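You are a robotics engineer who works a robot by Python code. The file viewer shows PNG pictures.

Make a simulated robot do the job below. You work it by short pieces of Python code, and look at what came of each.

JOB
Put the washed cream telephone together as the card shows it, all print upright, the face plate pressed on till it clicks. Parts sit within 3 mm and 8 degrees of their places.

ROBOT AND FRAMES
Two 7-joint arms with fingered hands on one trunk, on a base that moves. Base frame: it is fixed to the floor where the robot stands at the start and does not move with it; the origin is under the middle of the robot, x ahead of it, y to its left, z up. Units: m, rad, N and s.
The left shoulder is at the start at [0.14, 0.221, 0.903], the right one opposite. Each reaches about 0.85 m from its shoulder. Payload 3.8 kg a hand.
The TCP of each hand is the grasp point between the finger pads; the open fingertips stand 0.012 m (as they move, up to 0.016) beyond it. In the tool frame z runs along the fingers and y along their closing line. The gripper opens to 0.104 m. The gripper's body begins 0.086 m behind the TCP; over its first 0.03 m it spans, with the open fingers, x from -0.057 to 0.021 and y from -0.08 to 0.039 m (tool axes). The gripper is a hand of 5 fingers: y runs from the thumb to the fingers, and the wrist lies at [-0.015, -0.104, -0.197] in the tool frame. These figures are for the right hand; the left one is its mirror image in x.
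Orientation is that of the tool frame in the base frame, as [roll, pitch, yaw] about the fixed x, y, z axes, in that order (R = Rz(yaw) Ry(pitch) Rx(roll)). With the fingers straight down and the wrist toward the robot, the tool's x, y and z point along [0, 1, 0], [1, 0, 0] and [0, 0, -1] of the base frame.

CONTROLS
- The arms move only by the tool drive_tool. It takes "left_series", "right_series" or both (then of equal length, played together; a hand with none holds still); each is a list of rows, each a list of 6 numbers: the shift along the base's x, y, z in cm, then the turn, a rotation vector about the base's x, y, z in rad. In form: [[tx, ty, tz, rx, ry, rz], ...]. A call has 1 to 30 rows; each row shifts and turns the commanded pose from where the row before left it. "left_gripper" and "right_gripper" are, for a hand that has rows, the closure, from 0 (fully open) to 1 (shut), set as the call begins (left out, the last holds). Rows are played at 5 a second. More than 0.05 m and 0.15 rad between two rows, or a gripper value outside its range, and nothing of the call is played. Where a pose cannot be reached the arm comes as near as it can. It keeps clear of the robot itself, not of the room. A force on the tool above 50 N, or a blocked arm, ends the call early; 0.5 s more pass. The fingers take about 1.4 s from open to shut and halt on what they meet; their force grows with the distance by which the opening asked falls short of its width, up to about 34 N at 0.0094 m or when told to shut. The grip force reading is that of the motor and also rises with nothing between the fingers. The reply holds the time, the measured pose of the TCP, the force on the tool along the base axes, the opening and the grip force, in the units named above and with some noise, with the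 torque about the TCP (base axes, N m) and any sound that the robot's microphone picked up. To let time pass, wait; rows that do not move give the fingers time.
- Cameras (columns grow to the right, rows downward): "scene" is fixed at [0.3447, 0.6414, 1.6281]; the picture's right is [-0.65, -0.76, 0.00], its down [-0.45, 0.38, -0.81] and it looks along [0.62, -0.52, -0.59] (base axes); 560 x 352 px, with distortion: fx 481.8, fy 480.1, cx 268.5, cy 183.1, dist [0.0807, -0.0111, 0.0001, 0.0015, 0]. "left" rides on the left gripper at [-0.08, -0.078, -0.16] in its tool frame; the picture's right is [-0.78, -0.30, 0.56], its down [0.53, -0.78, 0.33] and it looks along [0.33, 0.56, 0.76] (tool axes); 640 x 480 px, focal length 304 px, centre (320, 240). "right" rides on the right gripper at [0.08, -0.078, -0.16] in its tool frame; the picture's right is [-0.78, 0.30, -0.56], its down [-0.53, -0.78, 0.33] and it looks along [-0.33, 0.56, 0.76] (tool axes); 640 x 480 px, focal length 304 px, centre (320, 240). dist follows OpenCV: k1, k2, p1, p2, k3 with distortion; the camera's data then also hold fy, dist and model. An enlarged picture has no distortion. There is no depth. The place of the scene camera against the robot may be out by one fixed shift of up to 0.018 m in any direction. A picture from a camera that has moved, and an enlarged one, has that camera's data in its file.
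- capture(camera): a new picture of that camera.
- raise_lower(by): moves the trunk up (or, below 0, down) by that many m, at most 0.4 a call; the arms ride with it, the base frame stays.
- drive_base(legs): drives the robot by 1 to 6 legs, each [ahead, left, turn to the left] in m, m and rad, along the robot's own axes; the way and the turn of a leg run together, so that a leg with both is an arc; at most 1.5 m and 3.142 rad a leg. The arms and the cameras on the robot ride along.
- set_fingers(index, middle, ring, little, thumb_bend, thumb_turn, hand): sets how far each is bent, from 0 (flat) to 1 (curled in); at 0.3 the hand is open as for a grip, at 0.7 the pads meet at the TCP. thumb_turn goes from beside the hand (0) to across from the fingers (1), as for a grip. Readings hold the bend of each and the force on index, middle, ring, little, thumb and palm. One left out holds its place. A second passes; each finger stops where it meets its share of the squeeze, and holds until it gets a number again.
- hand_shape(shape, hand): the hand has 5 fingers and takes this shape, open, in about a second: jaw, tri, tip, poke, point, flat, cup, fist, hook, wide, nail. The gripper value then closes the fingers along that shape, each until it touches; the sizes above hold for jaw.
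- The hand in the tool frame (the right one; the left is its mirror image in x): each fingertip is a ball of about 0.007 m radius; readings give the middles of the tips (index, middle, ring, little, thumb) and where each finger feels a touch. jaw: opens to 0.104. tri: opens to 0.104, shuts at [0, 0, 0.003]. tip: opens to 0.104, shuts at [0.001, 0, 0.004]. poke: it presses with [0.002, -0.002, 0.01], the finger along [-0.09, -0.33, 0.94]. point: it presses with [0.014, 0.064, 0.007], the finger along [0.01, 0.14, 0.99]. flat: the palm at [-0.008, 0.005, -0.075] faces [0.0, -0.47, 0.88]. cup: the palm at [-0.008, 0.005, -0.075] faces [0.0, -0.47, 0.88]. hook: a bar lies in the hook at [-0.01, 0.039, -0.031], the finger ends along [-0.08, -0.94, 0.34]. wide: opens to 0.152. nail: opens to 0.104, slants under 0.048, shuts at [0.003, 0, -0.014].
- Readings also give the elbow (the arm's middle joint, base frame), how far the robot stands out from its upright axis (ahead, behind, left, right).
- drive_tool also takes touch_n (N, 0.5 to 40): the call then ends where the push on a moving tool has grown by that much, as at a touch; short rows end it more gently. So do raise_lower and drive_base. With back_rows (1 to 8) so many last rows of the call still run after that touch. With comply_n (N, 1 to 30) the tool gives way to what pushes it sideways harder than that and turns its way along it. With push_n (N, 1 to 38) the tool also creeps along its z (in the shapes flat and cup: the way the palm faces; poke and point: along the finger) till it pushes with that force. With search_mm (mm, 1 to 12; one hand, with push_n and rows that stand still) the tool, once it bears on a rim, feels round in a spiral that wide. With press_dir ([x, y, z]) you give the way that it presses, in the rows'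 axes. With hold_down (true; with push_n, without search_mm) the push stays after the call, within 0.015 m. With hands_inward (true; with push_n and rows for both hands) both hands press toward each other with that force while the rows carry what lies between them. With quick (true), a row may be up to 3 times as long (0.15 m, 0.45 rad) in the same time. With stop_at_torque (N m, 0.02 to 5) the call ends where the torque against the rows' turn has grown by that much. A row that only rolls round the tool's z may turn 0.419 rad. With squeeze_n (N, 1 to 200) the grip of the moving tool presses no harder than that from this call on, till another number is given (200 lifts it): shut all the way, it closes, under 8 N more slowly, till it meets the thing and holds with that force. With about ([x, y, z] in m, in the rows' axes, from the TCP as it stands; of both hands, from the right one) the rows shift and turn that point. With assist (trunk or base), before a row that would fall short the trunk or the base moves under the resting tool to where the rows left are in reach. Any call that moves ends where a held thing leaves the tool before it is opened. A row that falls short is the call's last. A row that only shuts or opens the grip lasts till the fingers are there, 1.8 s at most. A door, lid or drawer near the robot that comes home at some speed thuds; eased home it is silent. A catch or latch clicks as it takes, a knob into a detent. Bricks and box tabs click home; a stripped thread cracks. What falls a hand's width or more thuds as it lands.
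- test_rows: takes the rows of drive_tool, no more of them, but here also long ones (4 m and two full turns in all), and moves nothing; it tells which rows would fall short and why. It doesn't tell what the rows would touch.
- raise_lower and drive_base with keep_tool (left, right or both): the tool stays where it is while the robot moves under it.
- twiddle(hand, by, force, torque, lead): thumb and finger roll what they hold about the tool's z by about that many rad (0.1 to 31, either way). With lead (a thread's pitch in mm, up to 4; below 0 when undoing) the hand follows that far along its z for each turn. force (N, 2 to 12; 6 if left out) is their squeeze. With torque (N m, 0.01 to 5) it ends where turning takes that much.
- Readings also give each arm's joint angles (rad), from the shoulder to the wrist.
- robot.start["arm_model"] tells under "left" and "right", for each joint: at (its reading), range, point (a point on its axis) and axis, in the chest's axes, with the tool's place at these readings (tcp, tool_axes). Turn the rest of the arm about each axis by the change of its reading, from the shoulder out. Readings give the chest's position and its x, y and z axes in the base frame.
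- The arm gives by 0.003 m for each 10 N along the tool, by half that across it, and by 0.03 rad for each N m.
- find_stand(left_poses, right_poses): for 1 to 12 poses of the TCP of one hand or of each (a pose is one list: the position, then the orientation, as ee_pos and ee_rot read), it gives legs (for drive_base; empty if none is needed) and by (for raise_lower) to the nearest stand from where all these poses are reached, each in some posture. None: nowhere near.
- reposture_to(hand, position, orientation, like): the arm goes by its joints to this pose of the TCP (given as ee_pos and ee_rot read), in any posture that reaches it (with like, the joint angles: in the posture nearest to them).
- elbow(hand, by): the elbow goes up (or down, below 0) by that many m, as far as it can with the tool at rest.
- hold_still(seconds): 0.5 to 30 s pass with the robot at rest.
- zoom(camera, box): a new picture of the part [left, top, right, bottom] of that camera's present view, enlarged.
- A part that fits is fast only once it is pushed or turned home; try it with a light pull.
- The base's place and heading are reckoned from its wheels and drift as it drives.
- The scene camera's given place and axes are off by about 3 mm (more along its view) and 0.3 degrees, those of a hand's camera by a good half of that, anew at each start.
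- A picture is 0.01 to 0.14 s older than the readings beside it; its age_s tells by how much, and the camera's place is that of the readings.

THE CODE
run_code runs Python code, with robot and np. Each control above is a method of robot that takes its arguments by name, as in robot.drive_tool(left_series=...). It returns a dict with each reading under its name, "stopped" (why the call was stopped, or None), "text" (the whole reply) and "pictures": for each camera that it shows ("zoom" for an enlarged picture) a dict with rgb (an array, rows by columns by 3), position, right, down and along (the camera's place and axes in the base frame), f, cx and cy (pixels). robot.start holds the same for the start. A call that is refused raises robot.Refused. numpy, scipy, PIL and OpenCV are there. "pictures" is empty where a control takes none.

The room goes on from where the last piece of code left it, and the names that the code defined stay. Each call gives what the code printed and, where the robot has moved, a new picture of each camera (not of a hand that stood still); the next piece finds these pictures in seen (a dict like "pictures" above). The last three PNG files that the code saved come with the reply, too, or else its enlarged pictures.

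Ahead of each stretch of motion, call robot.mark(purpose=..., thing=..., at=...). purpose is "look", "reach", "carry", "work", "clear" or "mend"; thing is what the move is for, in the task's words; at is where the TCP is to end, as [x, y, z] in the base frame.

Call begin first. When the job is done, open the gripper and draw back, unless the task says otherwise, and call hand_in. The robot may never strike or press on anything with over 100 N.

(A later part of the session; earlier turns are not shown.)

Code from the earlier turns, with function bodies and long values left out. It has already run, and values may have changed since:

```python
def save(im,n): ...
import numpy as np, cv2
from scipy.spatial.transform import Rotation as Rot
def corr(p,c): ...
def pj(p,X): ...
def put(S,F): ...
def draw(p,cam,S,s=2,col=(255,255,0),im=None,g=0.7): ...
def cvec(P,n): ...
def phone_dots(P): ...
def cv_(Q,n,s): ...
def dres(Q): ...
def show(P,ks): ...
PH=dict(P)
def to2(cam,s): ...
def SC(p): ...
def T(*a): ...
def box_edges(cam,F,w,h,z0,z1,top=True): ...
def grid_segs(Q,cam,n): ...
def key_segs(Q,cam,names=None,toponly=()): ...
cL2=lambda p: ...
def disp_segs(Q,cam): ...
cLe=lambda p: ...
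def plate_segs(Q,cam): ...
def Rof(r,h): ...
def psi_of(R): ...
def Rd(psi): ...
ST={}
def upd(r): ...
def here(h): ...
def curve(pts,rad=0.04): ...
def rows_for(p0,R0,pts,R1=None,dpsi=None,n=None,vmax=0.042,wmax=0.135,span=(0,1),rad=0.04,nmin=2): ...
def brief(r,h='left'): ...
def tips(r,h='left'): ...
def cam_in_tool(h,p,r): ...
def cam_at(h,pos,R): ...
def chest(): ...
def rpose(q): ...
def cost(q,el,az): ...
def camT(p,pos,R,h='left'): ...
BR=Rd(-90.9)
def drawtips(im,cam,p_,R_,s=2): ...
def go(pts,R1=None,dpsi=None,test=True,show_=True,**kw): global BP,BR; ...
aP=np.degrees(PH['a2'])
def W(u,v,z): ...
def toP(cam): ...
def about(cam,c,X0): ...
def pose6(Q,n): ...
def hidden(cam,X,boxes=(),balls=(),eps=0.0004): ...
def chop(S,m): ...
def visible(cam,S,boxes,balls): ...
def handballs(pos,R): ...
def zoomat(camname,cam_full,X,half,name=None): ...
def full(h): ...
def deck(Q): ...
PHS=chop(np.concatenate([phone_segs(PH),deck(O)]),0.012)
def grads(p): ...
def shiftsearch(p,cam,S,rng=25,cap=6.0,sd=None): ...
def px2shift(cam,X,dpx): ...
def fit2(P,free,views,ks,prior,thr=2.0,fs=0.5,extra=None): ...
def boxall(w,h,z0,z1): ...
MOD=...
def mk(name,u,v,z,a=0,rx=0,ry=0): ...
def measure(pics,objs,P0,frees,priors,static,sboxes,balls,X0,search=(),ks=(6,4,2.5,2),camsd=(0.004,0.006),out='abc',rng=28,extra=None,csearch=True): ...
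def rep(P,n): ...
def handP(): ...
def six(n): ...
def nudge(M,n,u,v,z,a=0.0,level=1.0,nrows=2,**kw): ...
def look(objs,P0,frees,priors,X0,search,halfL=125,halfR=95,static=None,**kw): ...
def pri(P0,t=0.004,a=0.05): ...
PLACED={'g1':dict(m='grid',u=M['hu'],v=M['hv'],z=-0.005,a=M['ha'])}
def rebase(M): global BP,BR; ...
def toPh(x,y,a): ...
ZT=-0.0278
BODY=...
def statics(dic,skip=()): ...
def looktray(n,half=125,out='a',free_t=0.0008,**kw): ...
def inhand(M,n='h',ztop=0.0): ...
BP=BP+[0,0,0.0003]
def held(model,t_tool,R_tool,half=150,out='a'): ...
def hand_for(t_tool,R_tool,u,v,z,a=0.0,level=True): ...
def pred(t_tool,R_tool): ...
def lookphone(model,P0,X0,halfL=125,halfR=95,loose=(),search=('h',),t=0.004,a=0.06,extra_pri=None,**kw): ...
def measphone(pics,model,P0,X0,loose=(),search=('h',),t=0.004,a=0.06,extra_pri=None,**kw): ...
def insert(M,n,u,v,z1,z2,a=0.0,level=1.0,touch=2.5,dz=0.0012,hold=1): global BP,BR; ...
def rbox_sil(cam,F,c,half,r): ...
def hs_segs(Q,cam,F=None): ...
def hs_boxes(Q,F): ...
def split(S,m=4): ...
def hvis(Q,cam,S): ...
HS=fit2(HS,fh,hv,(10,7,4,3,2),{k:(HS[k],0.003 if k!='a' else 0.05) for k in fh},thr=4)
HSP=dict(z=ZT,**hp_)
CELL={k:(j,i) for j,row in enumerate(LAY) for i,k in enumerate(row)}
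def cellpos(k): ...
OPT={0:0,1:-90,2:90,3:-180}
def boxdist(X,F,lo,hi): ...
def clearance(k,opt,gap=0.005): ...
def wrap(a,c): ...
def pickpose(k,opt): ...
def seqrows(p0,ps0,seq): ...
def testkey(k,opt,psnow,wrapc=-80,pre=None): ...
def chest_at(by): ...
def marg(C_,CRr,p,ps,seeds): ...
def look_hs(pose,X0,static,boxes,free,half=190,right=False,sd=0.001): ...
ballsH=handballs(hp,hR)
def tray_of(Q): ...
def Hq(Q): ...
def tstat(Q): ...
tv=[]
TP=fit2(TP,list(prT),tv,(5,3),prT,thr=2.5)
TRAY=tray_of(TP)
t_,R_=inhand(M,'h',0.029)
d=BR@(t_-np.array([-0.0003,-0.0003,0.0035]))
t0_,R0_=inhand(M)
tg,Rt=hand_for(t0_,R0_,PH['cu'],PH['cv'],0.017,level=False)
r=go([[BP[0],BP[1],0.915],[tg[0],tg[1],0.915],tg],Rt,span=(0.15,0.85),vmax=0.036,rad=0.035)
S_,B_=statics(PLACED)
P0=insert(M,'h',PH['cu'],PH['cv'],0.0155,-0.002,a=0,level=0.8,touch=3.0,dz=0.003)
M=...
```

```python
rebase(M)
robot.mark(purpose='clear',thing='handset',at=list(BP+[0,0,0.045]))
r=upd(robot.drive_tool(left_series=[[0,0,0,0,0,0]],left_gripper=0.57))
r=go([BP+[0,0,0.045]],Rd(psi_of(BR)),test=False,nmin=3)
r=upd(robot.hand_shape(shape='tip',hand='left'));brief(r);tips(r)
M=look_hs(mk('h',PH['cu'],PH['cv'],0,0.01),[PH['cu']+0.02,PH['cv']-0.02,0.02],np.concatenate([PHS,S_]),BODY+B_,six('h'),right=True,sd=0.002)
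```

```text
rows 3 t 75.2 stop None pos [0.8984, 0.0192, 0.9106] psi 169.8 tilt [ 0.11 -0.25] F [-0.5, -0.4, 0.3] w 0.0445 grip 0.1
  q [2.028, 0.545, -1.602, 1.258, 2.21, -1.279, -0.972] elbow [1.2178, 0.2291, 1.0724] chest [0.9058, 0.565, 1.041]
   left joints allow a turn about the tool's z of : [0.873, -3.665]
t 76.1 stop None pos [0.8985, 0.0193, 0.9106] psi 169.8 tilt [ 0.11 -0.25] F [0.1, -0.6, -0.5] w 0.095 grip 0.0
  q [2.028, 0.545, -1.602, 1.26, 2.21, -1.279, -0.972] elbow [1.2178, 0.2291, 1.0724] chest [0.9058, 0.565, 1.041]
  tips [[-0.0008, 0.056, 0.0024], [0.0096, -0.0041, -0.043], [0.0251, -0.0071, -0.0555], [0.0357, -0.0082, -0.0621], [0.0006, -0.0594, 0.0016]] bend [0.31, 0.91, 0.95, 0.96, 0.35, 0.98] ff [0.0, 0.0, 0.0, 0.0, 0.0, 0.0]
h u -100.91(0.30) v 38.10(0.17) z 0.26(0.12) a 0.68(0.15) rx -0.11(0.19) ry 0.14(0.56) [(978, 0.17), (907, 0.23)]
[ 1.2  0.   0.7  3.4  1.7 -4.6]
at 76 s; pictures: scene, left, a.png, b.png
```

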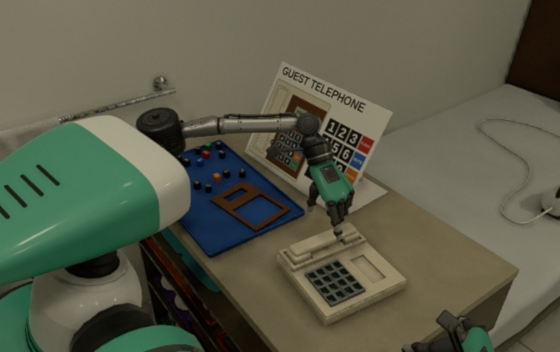

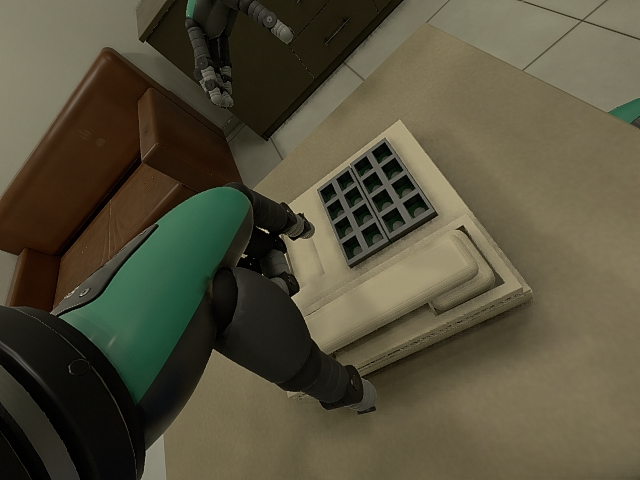

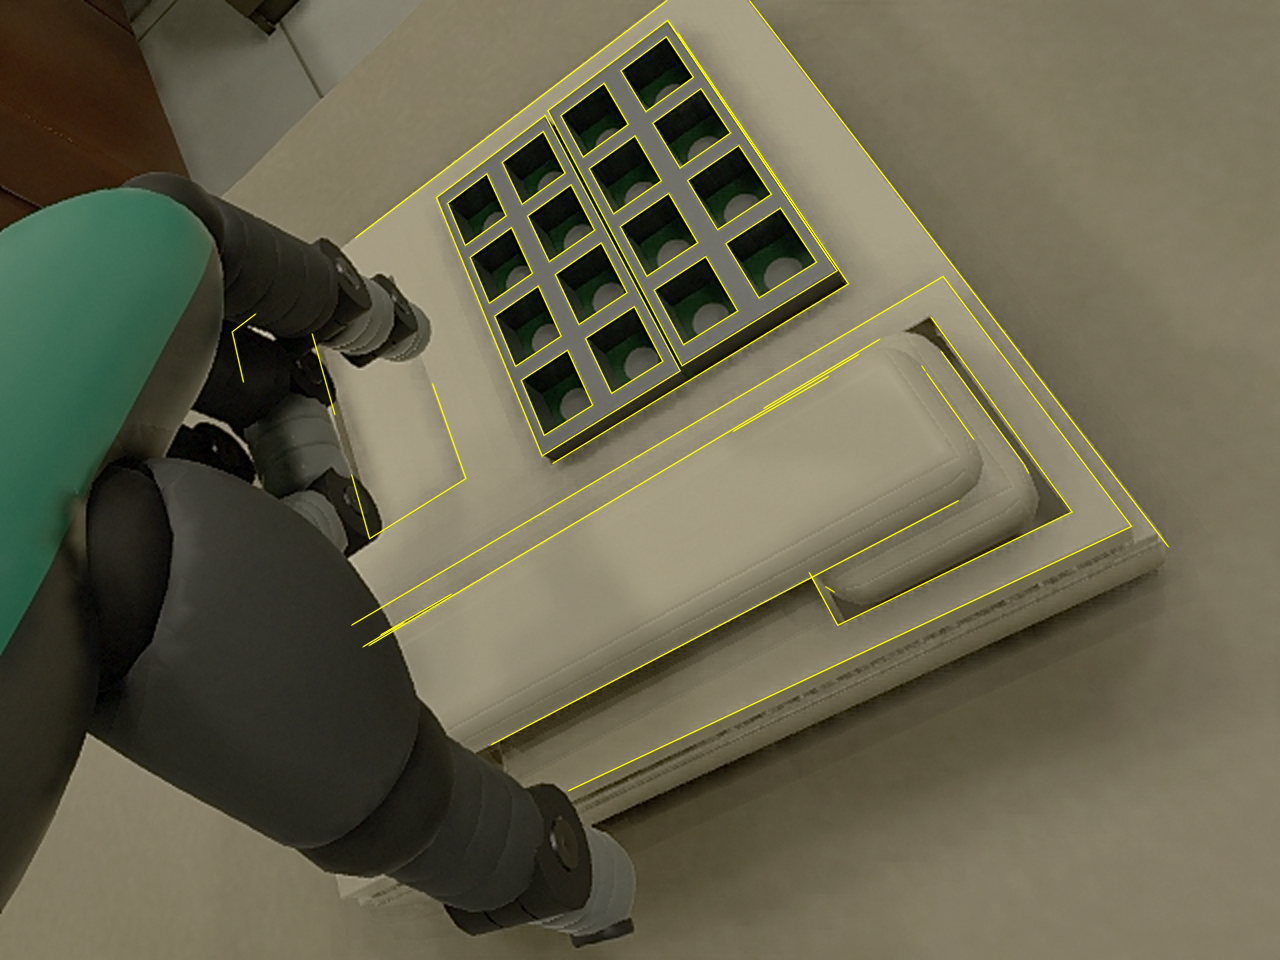

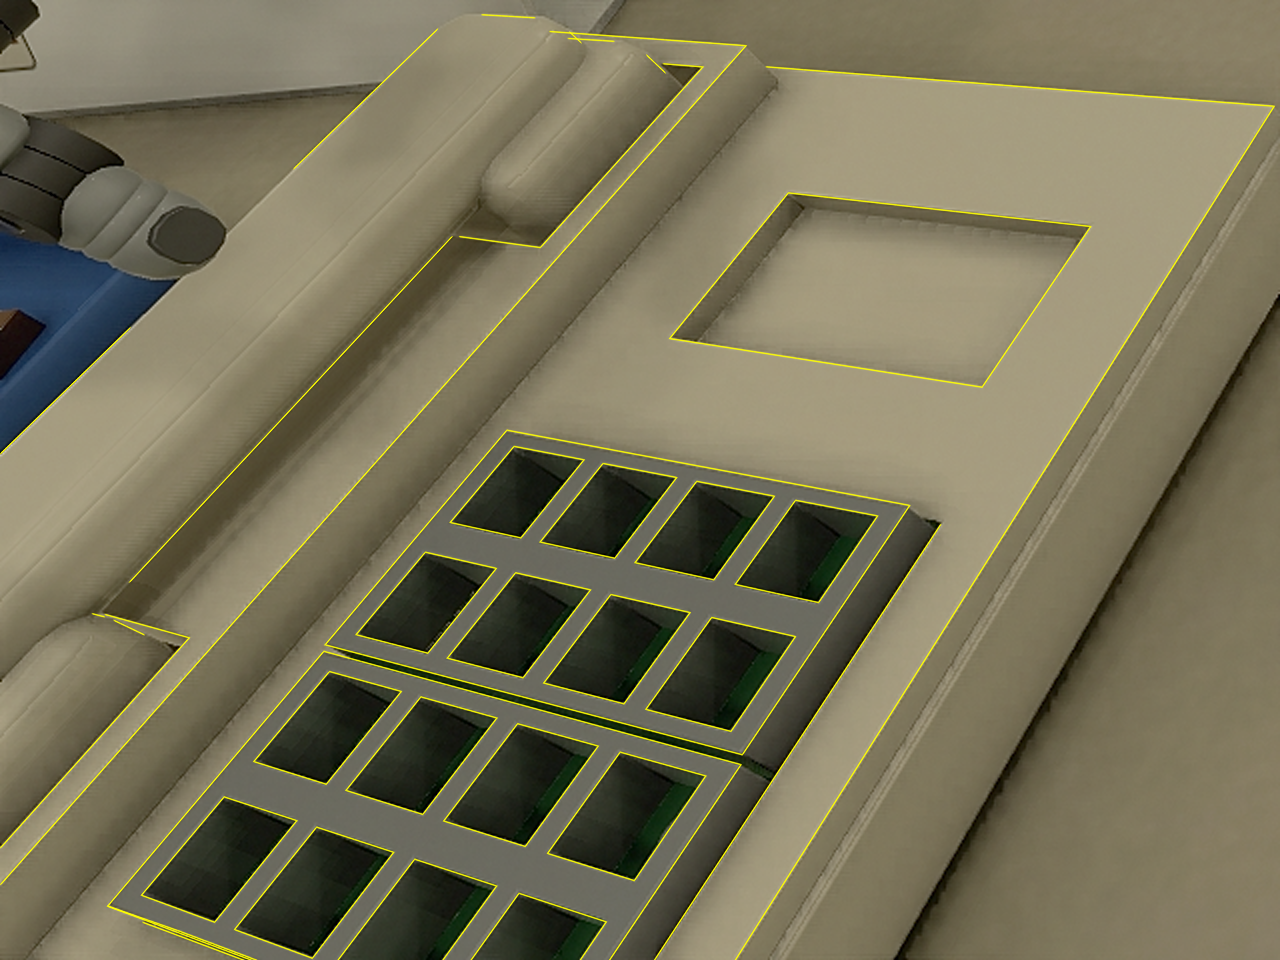

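```python
HSfinal={k:M[k] for k in six('h')};BODY=BODY+hs_boxes(HS,pose6(M,'h'));HSB=[];rebase(M)
lib6=r'''
ZC=0.0038      # tool z of the pads' contact
def kwidth(opt): return 0.015 if opt in (0,3) else 0.018
def clos(w): return float(1-w/0.104)
def approach(k,opt,psnow,pre=(),ztrav=0.905,hover=0.018,gap=0.009):
    pk,ps=pickpose(k,opt);ps=wrap(ps,-80)
    robot.mark(purpose='reach',thing='key '+k,at=[float(x) for x in pk])
    pts=list(pre)+[[BP[0],BP[1],ztrav]] if BP[2]<ztrav-0.003 else []
    pts+=[[pk[0],pk[1],min(ztrav,0.895)],pk+[0,0,hover]]
    r=go(pts,Rd(ps),dpsi=ps-psnow,span=(0.1 if len(pts)>2 else 0,0.9),left_gripper=clos(kwidth(opt)+gap),rad=0.035,wmax=0.145,vmax=0.046)
    return r,ps
def seekey(k,half=150):
    M=looktray('k'+k,half,free_t=0.0004,ks=(6,4,2.5,2),rng=20)
    t_,R_=inhand(M,'h',0.022);yaw=(np.degrees(np.arctan2(R_[1,0],R_[0,0]))+45)%90-45
    o=TRAY['k'+k];print('key top in tool',(t_*1e3).round(2),'yaw %.2f'%yaw,'vs map %.2f %.2f %.2f'%((M['hu']-o['u'])*1e3,(M['hv']-o['v'])*1e3,(M['ha']-o['a'])*57.3),'cL',(cvec(M,'cL')*1e3).round(1),M['_info'])
    return M,t_,R_,yaw
'''
open('vlib6.py','w').write(lib6);exec(lib6)
r,ps=approach('3',0,-190.2);tips(r)
M,t_,R_,yaw=seekey('3')
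```

```text
rows 23 t 81.4 stop None pos [1.3655, 0.1806, 0.8422] psi -48.5 tilt [-0.15 -0.01] F [-0.6, -0.1, -0.2] w 0.0232 grip 0.0
  q [2.314, 2.091, -1.873, 2.334, 0.911, -1.482, 1.061] elbow [1.3987, 0.579, 0.9702] chest [0.9055, 0.5662, 1.0415]
   left joints allow a turn about the tool's z of : [3.316, -0.873]
  tips [[0.0007, 0.0189, 0.0035], [0.0096, -0.0033, -0.0468], [0.0251, -0.0071, -0.0555], [0.0369, -0.0078, -0.061], [-0.0002, -0.0199, 0.0032]] bend [0.6, 0.93, 0.95, 0.96, 0.62, 1.0] ff [0.0, 0.0, 0.1, 0.0, 0.0, 0.0]
key top in tool [ 2.1  -1.48 16.75] yaw -1.06 vs map 0.23 -0.04 0.70 cL [ 0.4  2.5 -1.3 -1.2 -2.8 -6.3] [(266, 0.27)]
at 81 s; pictures: scene, left, a.png
```

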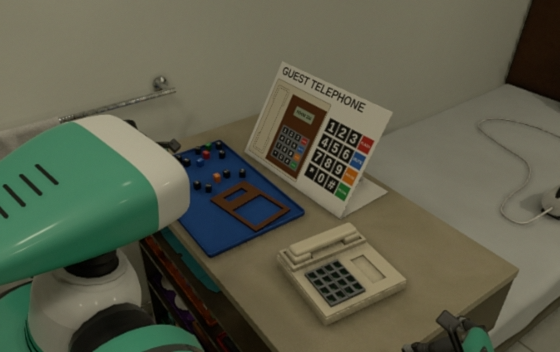

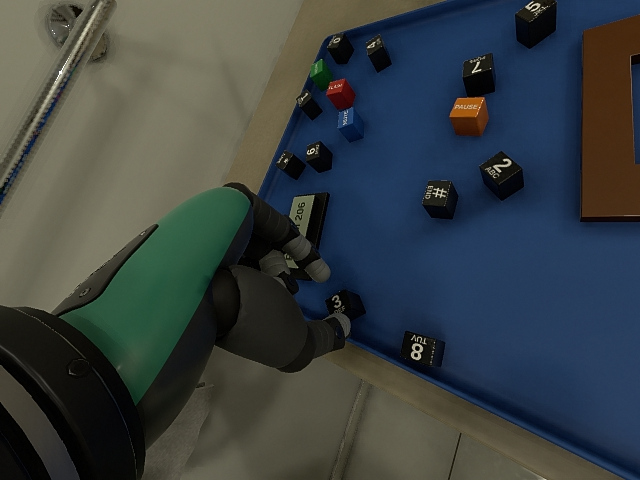

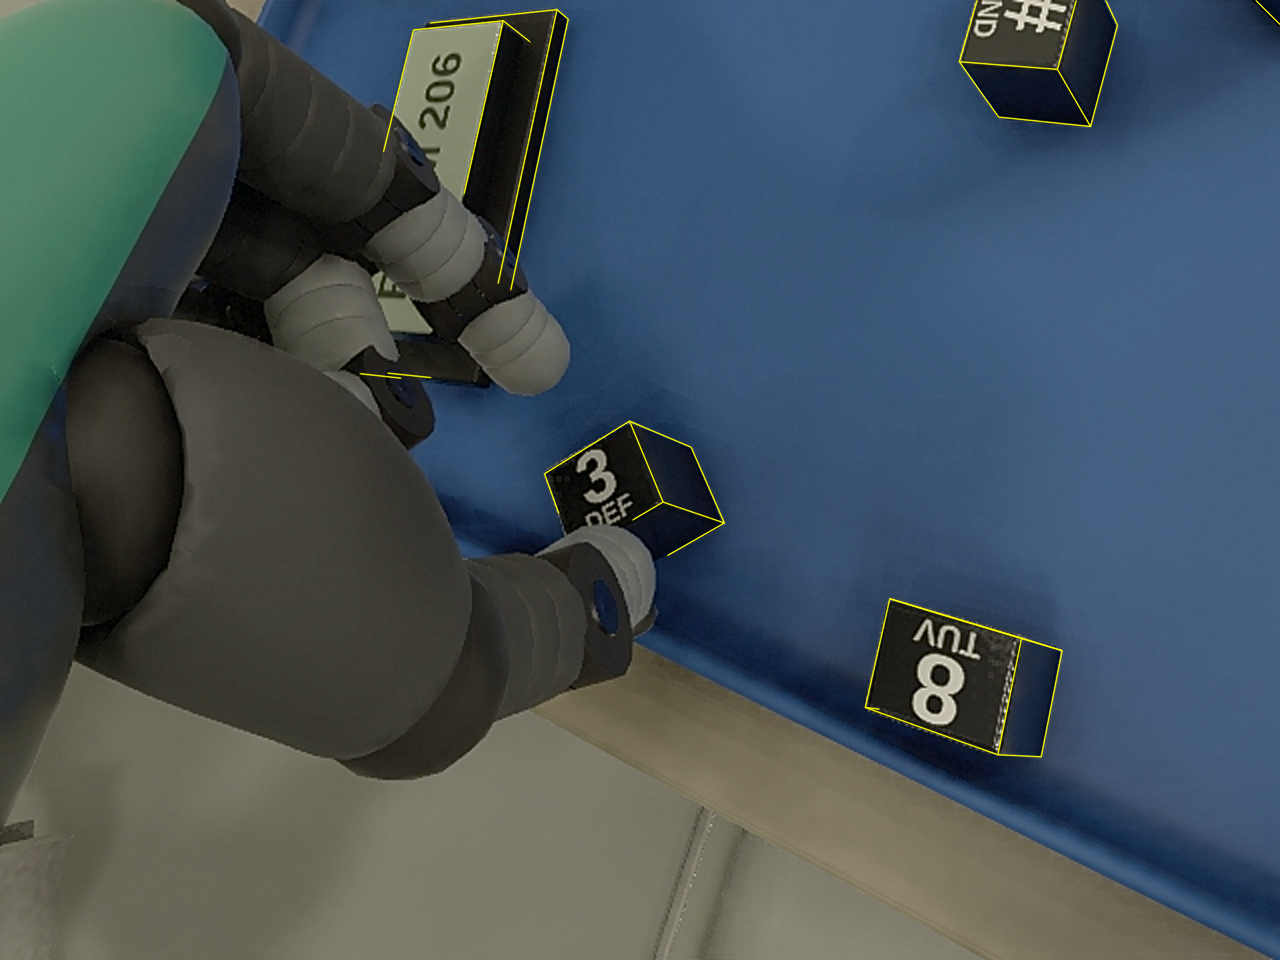

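```python
def grab(k,M,t_,yaw,ztop=0.001,sq=6,xy=(0.0003,-0.0003)):
    global BP,BR
    rebase(M);Rz=Rot.from_euler('z',-yaw,degrees=True).as_matrix()
    tg=BP+BR@t_-Rz@BR@np.array([xy[0],xy[1],ztop]);d=tg-BP
    rows=[[d[0]*60,d[1]*60,-0.3,0,0,np.radians(-yaw)*0.6],[d[0]*40,d[1]*40,-0.4,0,0,np.radians(-yaw)*0.4],[0,0,(d[2]+0.007)*60,0,0,0],[0,0,(d[2]+0.007)*40,0,0,0]]
    r=upd(robot.drive_tool(left_series=rows,touch_n=3));BP=tg;BR=Rz@BR
    if r['stopped']: brief(r);return None
    M=looktray('k'+k,150,free_t=0.0004,ks=(5,3,2),rng=12);t1,_=inhand(M,'h',0.022);print('before closing',(t1*1e3).round(2),(cvec(M,'cL')*1e3).round(1))
    if abs(t1[2]-ztop)>0.0013 or abs(t1[0]-xy[0])>0.002: print('NOT CLOSED');return None
    rebase(M)
    r=upd(robot.drive_tool(left_series=[[0,0,0,0,0,0]],left_gripper=1.0,squeeze_n=sq));brief(r)
    return M
M2=grab('3',M,t_,yaw);tips(ST)
t0_,R0_=inhand(M2)
M=held('key',t0_,R0_,half=60,out='b');rep(M,'h');print(inhand(M,'h',0.022))
```

```text
before closing [ 1.24 -0.64  1.32] [ 0.4  0.9  0.3 -1.8 -3.7 -5.9]
t 83.9 stop None pos [1.3669, 0.1814, 0.8282] psi -47.5 tilt [-0.15 -0.01] F [-0.7, 0.3, 0.1] w 0.0101 grip 6.1
  q [2.288, 2.096, -1.906, 2.335, 0.874, -1.45, 1.1] elbow [1.4, 0.582, 0.9706] chest [0.9055, 0.5663, 1.0415]
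   left_mean force : [0.06, -0.04, 0.22]
   left_touch : [[-0.0001, 0.0075, 0.0044], None, None, None, [0.0, -0.0062, 0.0027]]
   right_mean force : [-0.05, -0.01, 0.07]
   left joints allow a turn about the tool's z of : [3.491, -1.047]
  tips [[-0.0002, 0.0129, 0.0037], [0.0078, -0.0036, -0.0515], [0.0246, -0.007, -0.0586], [0.0368, -0.0086, -0.0656], [0.0001, -0.0114, 0.0029]] bend [0.64, 0.96, 0.98, 0.99, 0.67, 1.0] ff [5.6, 0.0, 0.0, 0.0, 5.6, 0.0]
h u -531.34(0.52) v -206.96(0.13) z -29.03(0.91) a 53.38(0.75) rx -0.76(1.18) ry 0.68(0.45) [(46, 0.33)]
(array([0.0017, 0.0012, 0.0026]), array([[-0.9999, -0.0012, -0.0118],
       [-0.0014,  0.9999,  0.0133],
       [ 0.0118,  0.0133, -0.9998]]))
at 84 s; pictures: scene, left, a.png, b.png
```

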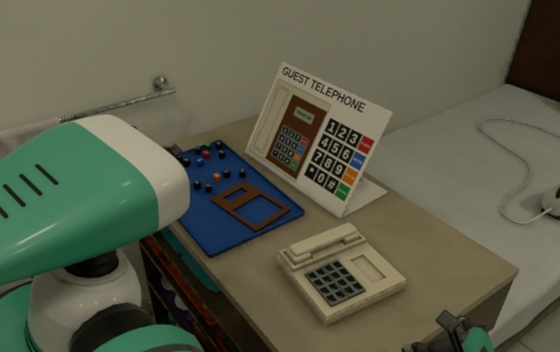

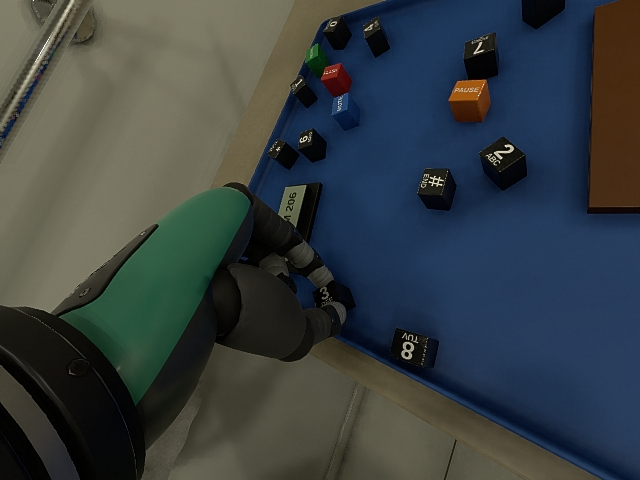

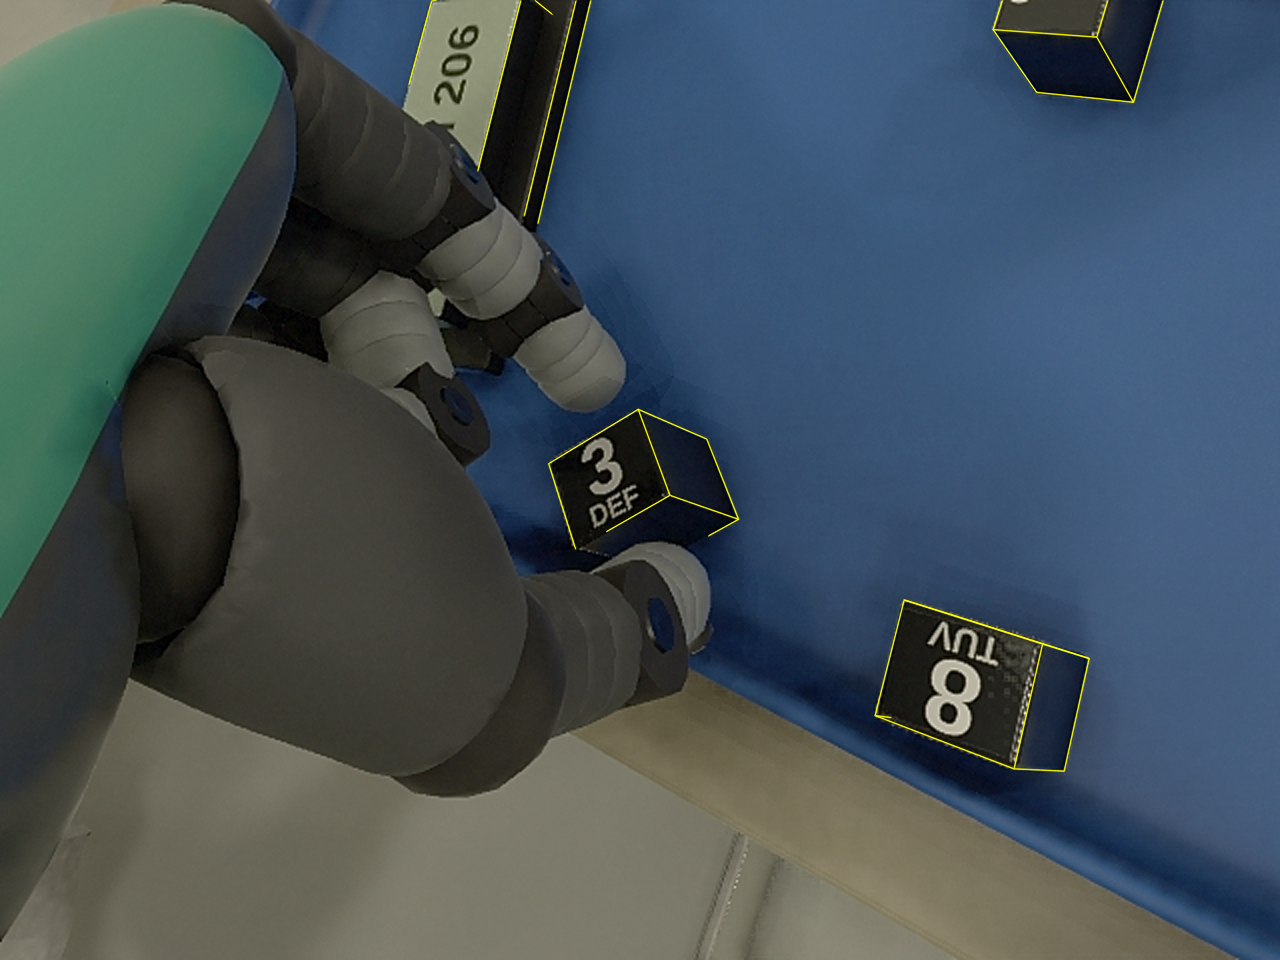

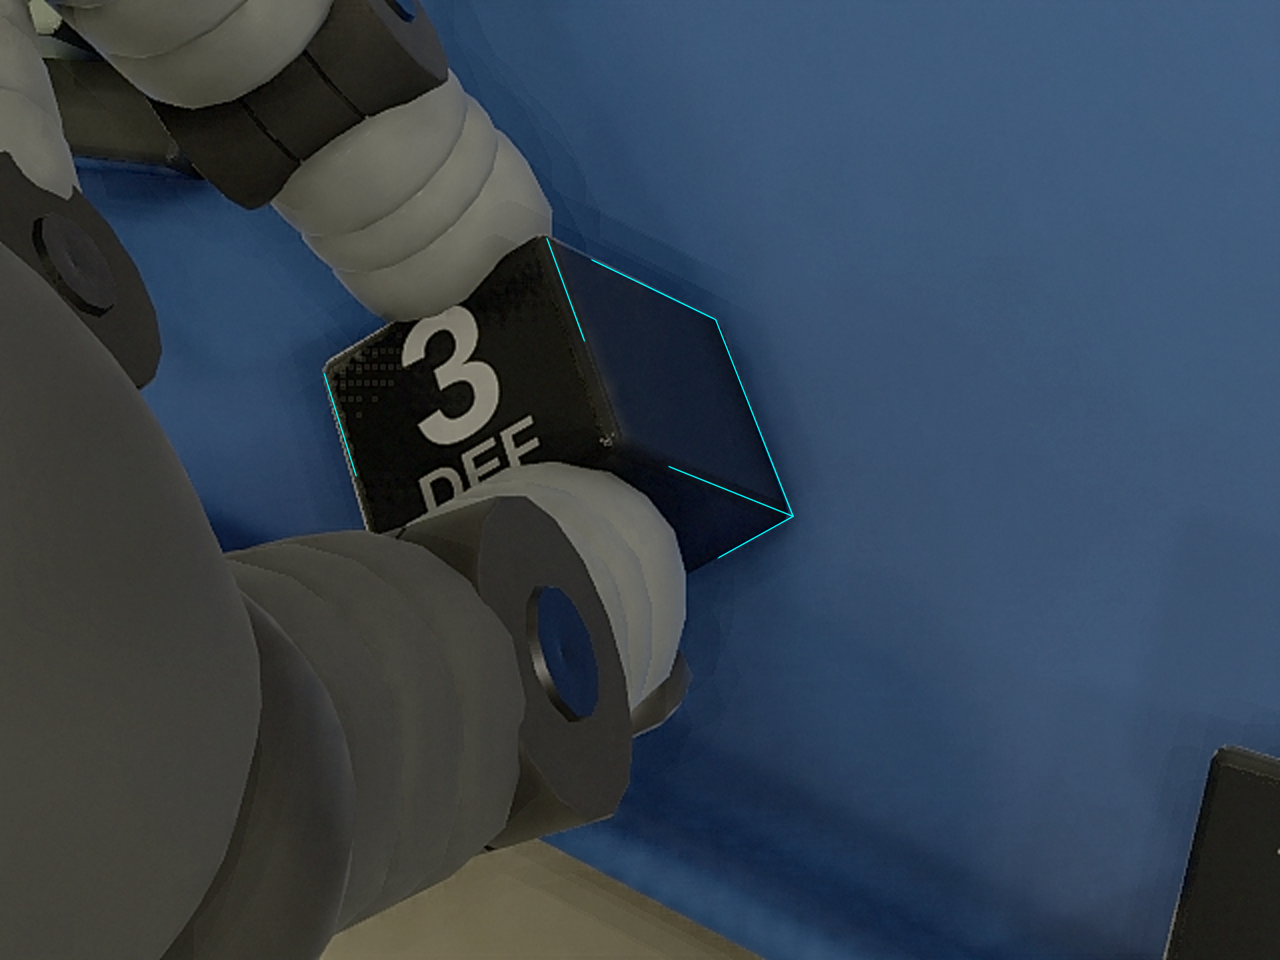

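```python
lib7=r'''
GT=0.007
def carry(k,opt,t0,R0,psnow,zh=0.013,bias=(0,0,0)):
    u,v,a=cellpos(k);tg,Rt=hand_for(t0,R0,u-bias[0],v-bias[1],zh-bias[2],a,level=False);pp=wrap(psi_of(Rt),aP+OPT[opt])
    robot.mark(purpose='carry',thing='key '+k,at=[float(x) for x in tg-[0,0,zh-0.003]])
    r=go([[BP[0],BP[1],0.912],[tg[0],tg[1],0.915],tg],Rt,dpsi=pp-psnow,span=(0.08,0.88),rad=0.035,wmax=0.145,vmax=0.044)
    return r,pp
def seeins(k,P0,t=0.002,a=0.08,**kw):
    u,v,_=cellpos(k);g='g2' if CELL[k][0]<2 else 'g1'
    M=lookphone('key',P0,[u,v,0.012],halfL=90,halfR=62,loose=['g1','g2'],t=t,a=a,**kw)
    for n in ('g1','g2'):
        if M['_sd'][n+'u']<0.3 and M['_sd'][n+'v']<0.3:PLACED[n].update(u=M[n+'u'],v=M[n+'v'],a=M[n+'a'])
    u,v,a_=cellpos(k);print('  error du %.2f dv %.2f above grid %.2f da %.1f'%((M['hu']-u)*1e3,(M['hv']-v)*1e3,(M['hz']-GT)*1e3,(M['ha']-a_)*57.3))
    return M
'''
open('vlib7.py','w').write(lib7);exec(lib7)
t0_=t0_*[1,0,1]+[0,0.0006,0]
r,pp=carry('3',0,t0_,R0_,ps);TRAY.pop('k3');tips(r)
M=seeins('3',pred(t0_,R0_))
```

```text
rows 21 t 88.6 stop None pos [0.7884, 0.0473, 0.8671] psi -100.2 tilt [-0.05  0.04] F [-0.3, -0.1, 0.1] w 0.0101 grip 6.5
  q [2.117, 0.272, -1.765, 1.641, 1.175, -1.276, 1.403] elbow [1.1401, 0.2208, 1.1034] chest [0.9066, 0.5658, 1.0447]
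   left_touch : [[-0.0004, 0.0092, 0.0038], None, None, None, [0.0001, -0.006, 0.0026]]
   left joints allow a turn about the tool's z of : [2.269, -1.571]
  tips [[-0.0002, 0.0129, 0.0037], [0.0078, -0.0027, -0.0582], [0.0249, -0.0046, -0.0652], [0.0368, -0.0059, -0.0704], [0.0001, -0.0114, 0.0029]] bend [0.64, 1.0, 1.0, 1.0, 0.67, 1.0] ff [5.5, 0.0, 0.0, 0.0, 5.5, 0.0]
h u 12.24(0.20) v 30.24(0.17) z 12.08(0.21) a -0.83(0.72) rx -2.64(0.64) ry -2.07(0.60) [(531, 0.16), (570, 0.25)]
  g1 0.16 -22.99 -0.21  g2 -0.72 21.84 0.00  cL [ 1.  -3.4 -0.3 -1.2  0.4 -3.3] cR [ 0.   0.7 -0.6  2.1 -1.3 -2.7]
  error du 0.96 dv -2.60 above grid 5.08 da -0.8
at 89 s; pictures: scene, left, a.png, b.png
```

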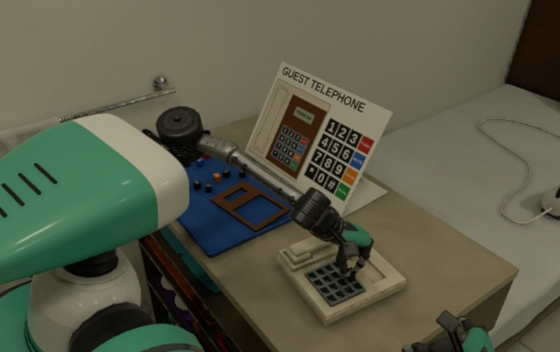

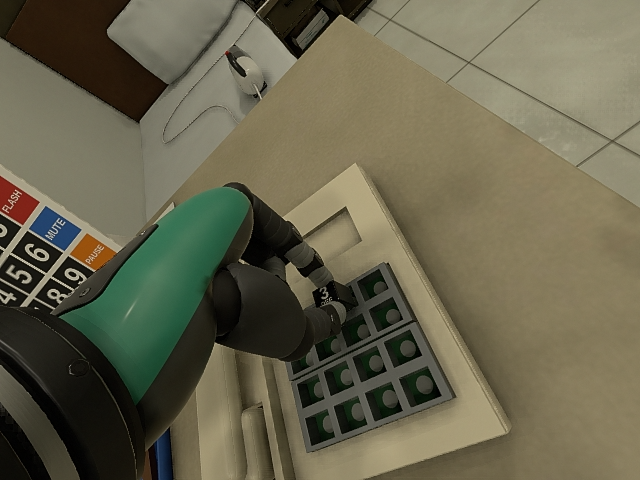

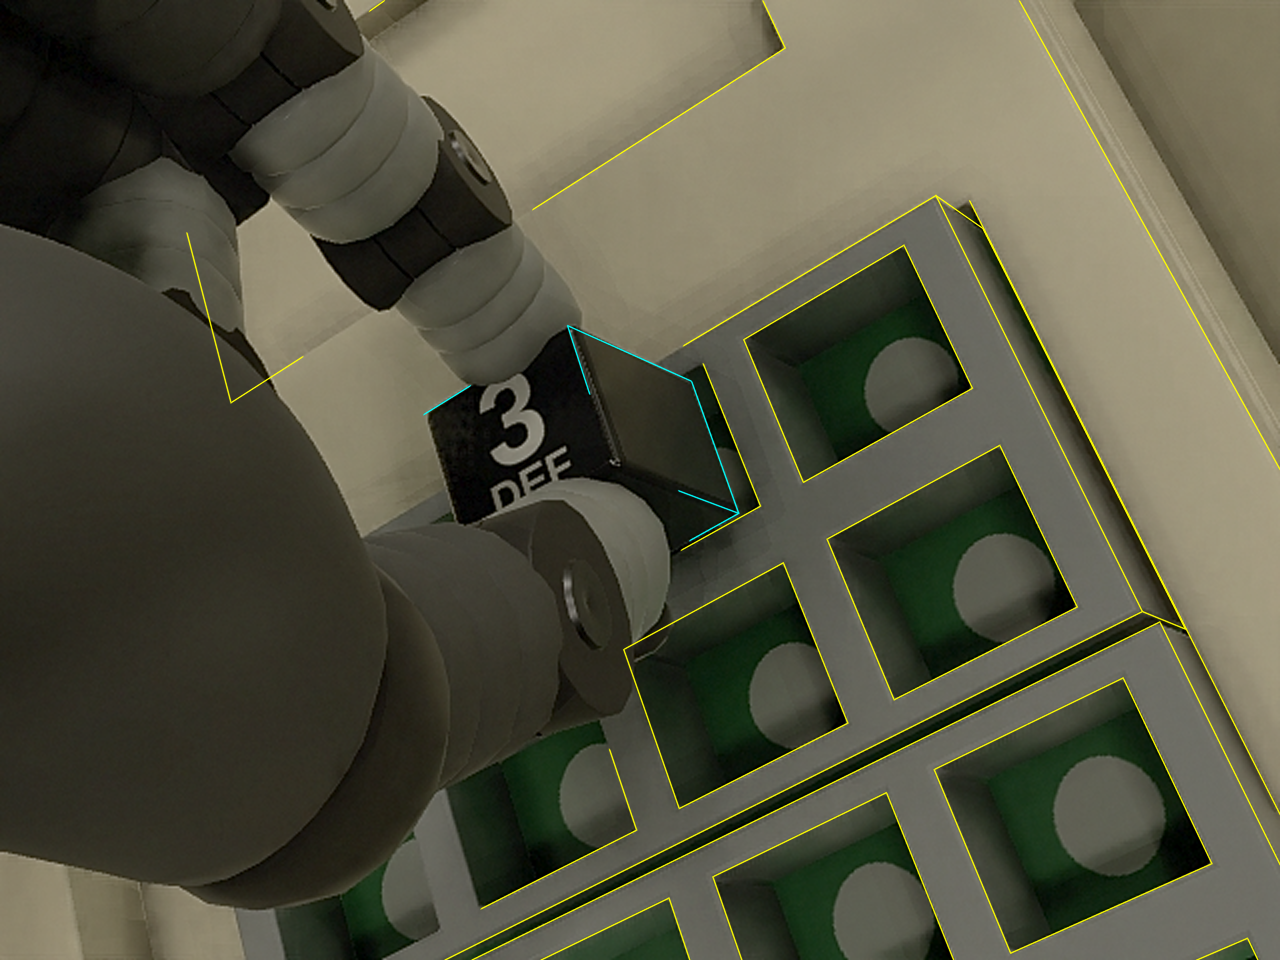

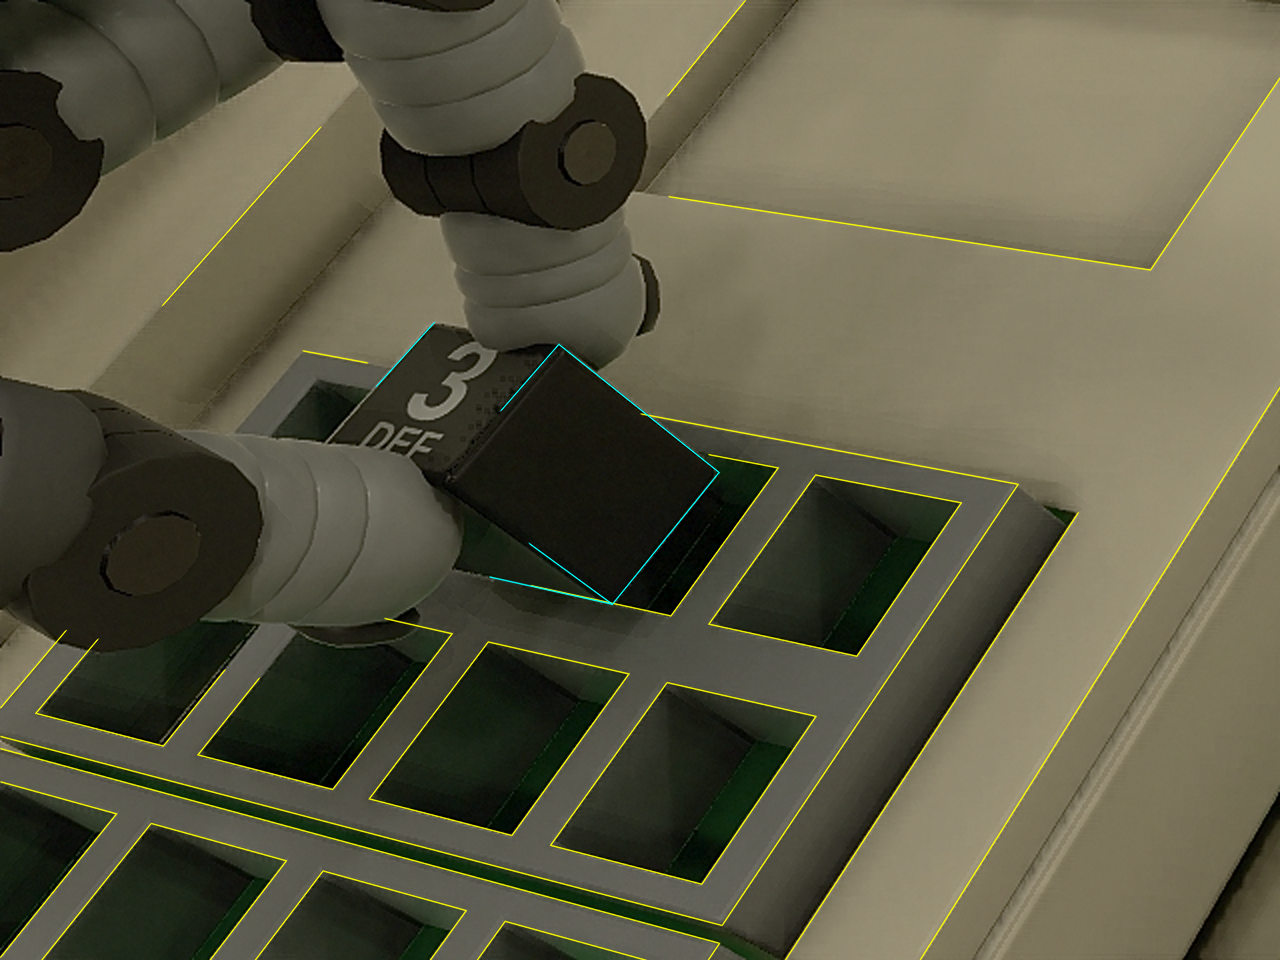

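```python
KD=dict(w=0.018,h=0.015,t=0.022,r=0.001)
def key_sil(cam,F,d,crease=False):
    "12 segments of the rounded key; creases only on demand"
    half=np.array([d['w'],d['h'],d['t']])/2;c=np.array([0,0,d['t']/2]);r=d['r'];o=(cam['position']-F[1])@F[0]-c;h=half-r;S=[]
    for ax in range(3):
        a,b=[i for i in range(3) if i!=ax]
        for sa in (-1,1):
            for sb in (-1,1):
                p0=np.zeros(3);p0[a]=sa*h[a];p0[b]=sb*h[b];p1=p0.copy();p0[ax]=-h[ax];p1[ax]=h[ax]
                va,vb=sa*o[a]>h[a],sb*o[b]>h[b];n=np.zeros(3)
                if va==vb: n[a]=sa*0.7071;n[b]=sb*0.7071
                else:
                    q=o-p0;n[a],n[b]=-q[b],q[a];n/=np.linalg.norm(n)
                    if n[a]*sa+n[b]*sb<0:n=-n
                S.append([p0+r*n+c,p1+r*n+c])
    return put(np.array(S),F)
def key_kind(cam,F,d):
    half=np.array([d['w'],d['h'],d['t']])/2;o=(cam['position']-F[1])@F[0]-[0,0,d['t']/2];h=half-d['r'];out=[]
    for ax in range(3):
        a,b=[i for i in range(3) if i!=ax]
        out+=[int(sa*o[a]>h[a])+int(sb*o[b]>h[b]) for sa in (-1,1) for sb in (-1,1)]
    return np.array(out)
names=['kMUTE','kFLASH','k4','k6','k2','k#','kPAUSE','k7']
Q0=dict(KD);Q0.update({n+s:TP[n+s] for n in names for s in 'uva'});Q0['z']=ZT
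def KF(Q,n): return Rot.from_euler('z',Q[n+'a']).as_matrix(),np.array([Q[n+'u'],Q[n+'v'],Q['z']])
kv=[]
for j in (0,1,2,6,7,8,10,11,12):
    p,cf,_,vf0=tv[j];cam=cf(TP)
    sf=lambda Q,cam=cam:np.concatenate([split(key_sil(cam,KF(Q,n),Q),3) for n in names])
    def vf(Q,cam,S,j=j):
        kind=np.repeat(np.concatenate([key_kind(cam,KF(Q,n),Q) for n in names]),3)
        return (kind==1)&~hidden(cam,S.mean(1),hs_boxes(Hq(TP),pose6(TP,'h'))+tstat(TP)[1],ballsH if j<6 else [],eps=0.001)
    kv.append((p,(lambda Q,cam=cam:cam),sf,vf))
Q1=fit2(Q0,list(Q0),kv,(3,2),{k:(Q0[k],0.001 if k[-1]!='a' else 0.03) for k in Q0},thr=3);show(Q1,['w','h','t','r','z']);print(Q1['_info'])
```

```text
{'w': (17.65, 0.1), 'h': (14.8, 0.11), 't': (21.96, 0.16), 'r': (0.88, 0.2), 'z': (-27.86, 0.1)}
[(169, 0.29), (211, 0.26), (53, 0.14), (290, 0.21), (311, 0.35), (219, 0.19), (236, 0.3), (123, 0.23), (54, 0.2)]
at 89 s; pictures: none, as the robot has not moved
```

```python
KD={k:Q1[k] for k in 'whtr'}
lib8=r'''
def pinchballs(pos,R):
    t=np.array(ST['left_fingertips']);B=[]
    ti=t[0]+[0,0.0008,-0.0005];dip=ti+[0,0.007,-0.016];pip=ti+[0,0.008,-0.036];ba=np.array([0,0.012,-0.085])
    for a,b,r0,r1,n in ((ti,dip,0.0072,0.008,5),(dip,pip,0.008,0.009,5),(pip,ba,0.009,0.011,7)): B+=[(a+(b-a)*s,r0+(r1-r0)*s) for s in np.linspace(0,1,n)]
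    for i in (1,2,3):B+=[(t[i],0.010),(t[i]+[0,0.008,0.014],0.011),(t[i]+[0,0.022,0.012],0.011)]
    tt=t[4]+[0,-0.001,0];ip=tt+[0,-0.014,-0.016];mp=tt+[0,-0.03,-0.05];ba=np.array([0,-0.045,-0.095])
    for a,b,r0,r1,n in ((tt,ip,0.0078,0.0105,6),(ip,mp,0.0105,0.017,7),(mp,ba,0.018,0.024,6)): B+=[(a+(b-a)*s,r0+(r1-r0)*s) for s in np.linspace(0,1,n)]
    B+=[(np.array([0.015,-0.01,-0.11]),0.04),(np.array([0.015,-0.05,-0.14]),0.04)]
    return [(pos+R@c,r_) for c,r_ in B]
KB=([-0.0086,-0.0071,0.0003],[0.0086,0.0071,0.0217])
CORR={}
def keymeas(pics,k,P0,t=0.0012,a=0.05,search=True,out='ab',M0=None,crease=False):
    u,v,_=cellpos(k);X0=np.array([u,v,0.012]);hp,hR=handP()
    others={n:o for n,o in PLACED.items() if n not in ('g1','g2')};So,Bo=statics({n:o for n,o in others.items() if o['m']!='key'});Bo=statics(others)[1]
    P={};pr={}
    for n in ('g1','g2'):
        o=PLACED[n];P.update(mk(n,o['u'],o['v'],o['z'],o['a']));pr.update({n+'u':(o['u'],0.00015),n+'v':(o['v'],0.00025),n+'a':(o['a'],0.004)})
    stat=np.concatenate([PHS,So])
    def ssegs(Q): return np.concatenate([stat]+[put(MOD['grid']['S'],pose6(Q,n)) for n in ('g1','g2')])
    def sboxes(Q): return BODY+Bo+[(pose6(Q,n),*MOD['grid']['B'][0]) for n in ('g1','g2')]
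    P.update(P0);cfs={};state={'balls':pinchballs(hp,hR)}
    def vs(Q,cam,S): return visible(cam,S,sboxes(Q)+[(pose6(Q,'h'),np.array(KB[0])-0.001,np.array(KB[1])+0.001)],state['balls'])
    for n,(p,cam) in pics.items():
        for i in range(6):P['c%s%d'%(n,i)]=0.0;pr['c%s%d'%(n,i)]=(0,0.004 if i<3 else 0.006)
        cfs[n]=lambda Q,cam=cam,n=n:about(cam,cvec(Q,'c'+n),X0)
        S=ssegs(P);d=-px2shift(cam,X0,shiftsearch(p,cam,S[vs(P,cam,S)],32 if n=='L' else 22))
        for i in range(3):P['c%s%d'%(n,i)]=d[i]
    sv=[(p,cfs[n],ssegs,vs) for n,(p,cam) in pics.items()]
    P=fit2(P,list(pr),sv,(7,4,2.5),pr)
    c=cvec(P,'cL');Rc=Rot.from_rotvec(c[3:]).as_matrix();hp2=X0+Rc@(hp-X0)+c[:3];state['balls']=pinchballs(hp2,Rc@hR)
    if search:   # the held key rides with the hand
        to=X0+Rc@(pose6(P,'h')[1]-X0)+c[:3];P['hu'],P['hv'],P['hz']=to
    P=fit2(P,list(pr),sv,(2,),pr);sdg=P['_sd'];info=P['_info']
    cams={n:cfs[n](P) for n in pics};bx=sboxes(P);kv=[]
    for n,(p,_) in pics.items():
        cam=cams[n];sf=lambda Q,cam=cam:split(key_sil(cam,pose6(Q,'h'),KD),4)
        def vf(Q,cam,S):
            kind=np.repeat(key_kind(cam,pose6(Q,'h'),KD),4);h=hidden(cam,S.mean(1),[b for b in bx if b[2][2]!=0.012 or b[1][0]!=-0.0505],state['balls'])
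            # inside a cell: hidden if the sight line leaves through the grid's top outside the cell's mouth
            m=S.mean(1);o=cam['position'];s=(GT-m[:,2])/(o[2]-m[:,2]);q=m+s[:,None]*(o-m);cu,cv,_=cellpos(k)
            h|=(m[:,2]<GT)&((np.abs(q[:,0]-cu)>0.0092)|(np.abs(q[:,1]-cv)>0.0077))
            return ((kind==1)|((kind==2)&crease))&~h
        kv.append((p,(lambda Q,cam=cam:cam),sf,vf))
    pk={n:(P[n],t if n[-1] in 'uvz' else a) for n in six('h')}
    K_=fit2(P,six('h'),kv,(7,5,3.5,2.5,2),pk,thr=1.5)
    K_['_X0']=X0;K_['_pics']=pics;K_['_sd'].update(sdg);K_['_cams']=cams
    for (n,(p,_)),(p,cf,sf,vf),o,E in zip(pics.items(),kv,out,K_['_E']):
        cam=cams[n];S=ssegs(K_);im=draw(p,cam,S[vs(K_,cam,S)],g=0.55);S=sf(K_);im=draw(p,cam,S[vf(K_,cam,S)],col=(0,255,255),im=im)
        for e in E:cv2.circle(im,(int(e[1]*2+0.5),int(e[2]*2+0.5)),2,(255,0,0),-1)
        c_=(pj(cam,pose6(K_,'h')[1]+[0,0,0.006])[0]*2).astype(int);x0=int(np.clip(c_[0]-320,0,640));y0=int(np.clip(c_[1]-300,0,360));K_['_im'+n]=im[y0:y0+600,x0:x0+640]
    save(np.hstack([K_['_im'+n] for n in pics]),'a')
    for n in ('g1','g2'):PLACED[n].update(u=K_[n+'u'],v=K_[n+'v'],a=K_[n+'a'])
    u,v,a_=cellpos(k);sd=K_['_sd']
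    print('  KEY %s: du %.2f(%.2f) dv %.2f(%.2f) above grid %.2f(%.2f) da %.1f(%.1f) rx %.1f ry %.1f'%(k,(K_['hu']-u)*1e3,sd['hu'],(K_['hv']-v)*1e3,sd['hv'],(K_['hz']-GT)*1e3,sd['hz'],(K_['ha']-a_)*57.3,sd['ha']*.0573,K_['hrx']*57.3,K_['hry']*57.3),K_['_info'],info)
    print('   cL',(cvec(K_,'cL')*1e3).round(1),'grids',[(round(PLACED[n]['u']*1e3,2),round(PLACED[n]['v']*1e3,2),round(PLACED[n]['a']*57.3,2)) for n in ('g1','g2')].__repr__().replace('np.float64',''),'top in tool',(inhand(K_,'h',0.022)[0]*1e3).round(1))
    return K_
def snap(k):
    u,v,_=cellpos(k);X=W(u*0.7,v*0.7,0.014)
    zL=zoomat('left',camT(full('left'),BP,BR),W(u,v,0.012),95)
    cR=robot.capture(camera='right')['pictures']['right'];zR=zoomat('right',cR,X,66)
    return {'L':(zL,toP(camT(zL,BP,BR))),'R':(zR,toP(corr(zR,cvec(PH,'R'))))}
'''
open('vlib8.py','w').write(lib8);exec(lib8)
PLACED['g1'].update(u=0.0005,v=-0.02246,a=-0.0012);PLACED['g2'].update(u=-0.00047,v=0.02235,a=0.002)
M=keymeas(snap('3'),'3',pred(t0_,R0_))
M_=keymeas(M['_pics'],'3',pred(t0_,R0_),crease=True)
M=keymeas(M['_pics'],'3',pred(t0_,R0_))
```

```text
KEY 3: du 0.89(0.20) dv -2.60(0.13) above grid 5.10(0.16) da -0.7(0.7) rx -1.9 ry -0.1 [(44, 0.4), (53, 0.24)] [(447, 0.17), (549, 0.25)]
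   cL [ 1.  -3.1 -0.6 -4.   1.5 -1.6] grids [((0.3), (-22.77), (-0.1)), ((-0.64), (22.04), (0.05))] top in tool [1.5 1.4 1.7]
  KEY 3: du 1.25(0.16) dv -2.71(0.13) above grid 5.49(0.18) da -0.8(0.6) rx -2.3 ry -1.6 [(58, 0.55), (78, 0.83)] [(448, 0.14), (549, 0.25)]
   cL [ 1.  -3.3 -0.3 -3.2  1.2 -2.5] grids [((0.21), (-22.91), (-0.15)), ((-0.69), (21.91), (0.03))] top in tool [1.8 1.5 1.5]
  KEY 3: du 0.93(0.21) dv -2.58(0.13) above grid 5.19(0.17) da -0.6(0.7) rx -2.0 ry -0.2 [(44, 0.41), (53, 0.34)] [(448, 0.14), (549, 0.25)]
   cL [ 1.  -3.4 -0.3 -2.9  1.1 -2.9] grids [((0.16), (-22.96), (-0.17)), ((-0.71), (21.87), (0.01))] top in tool [1.7 1.6 1.9]
at 89 s; pictures: a.png
```

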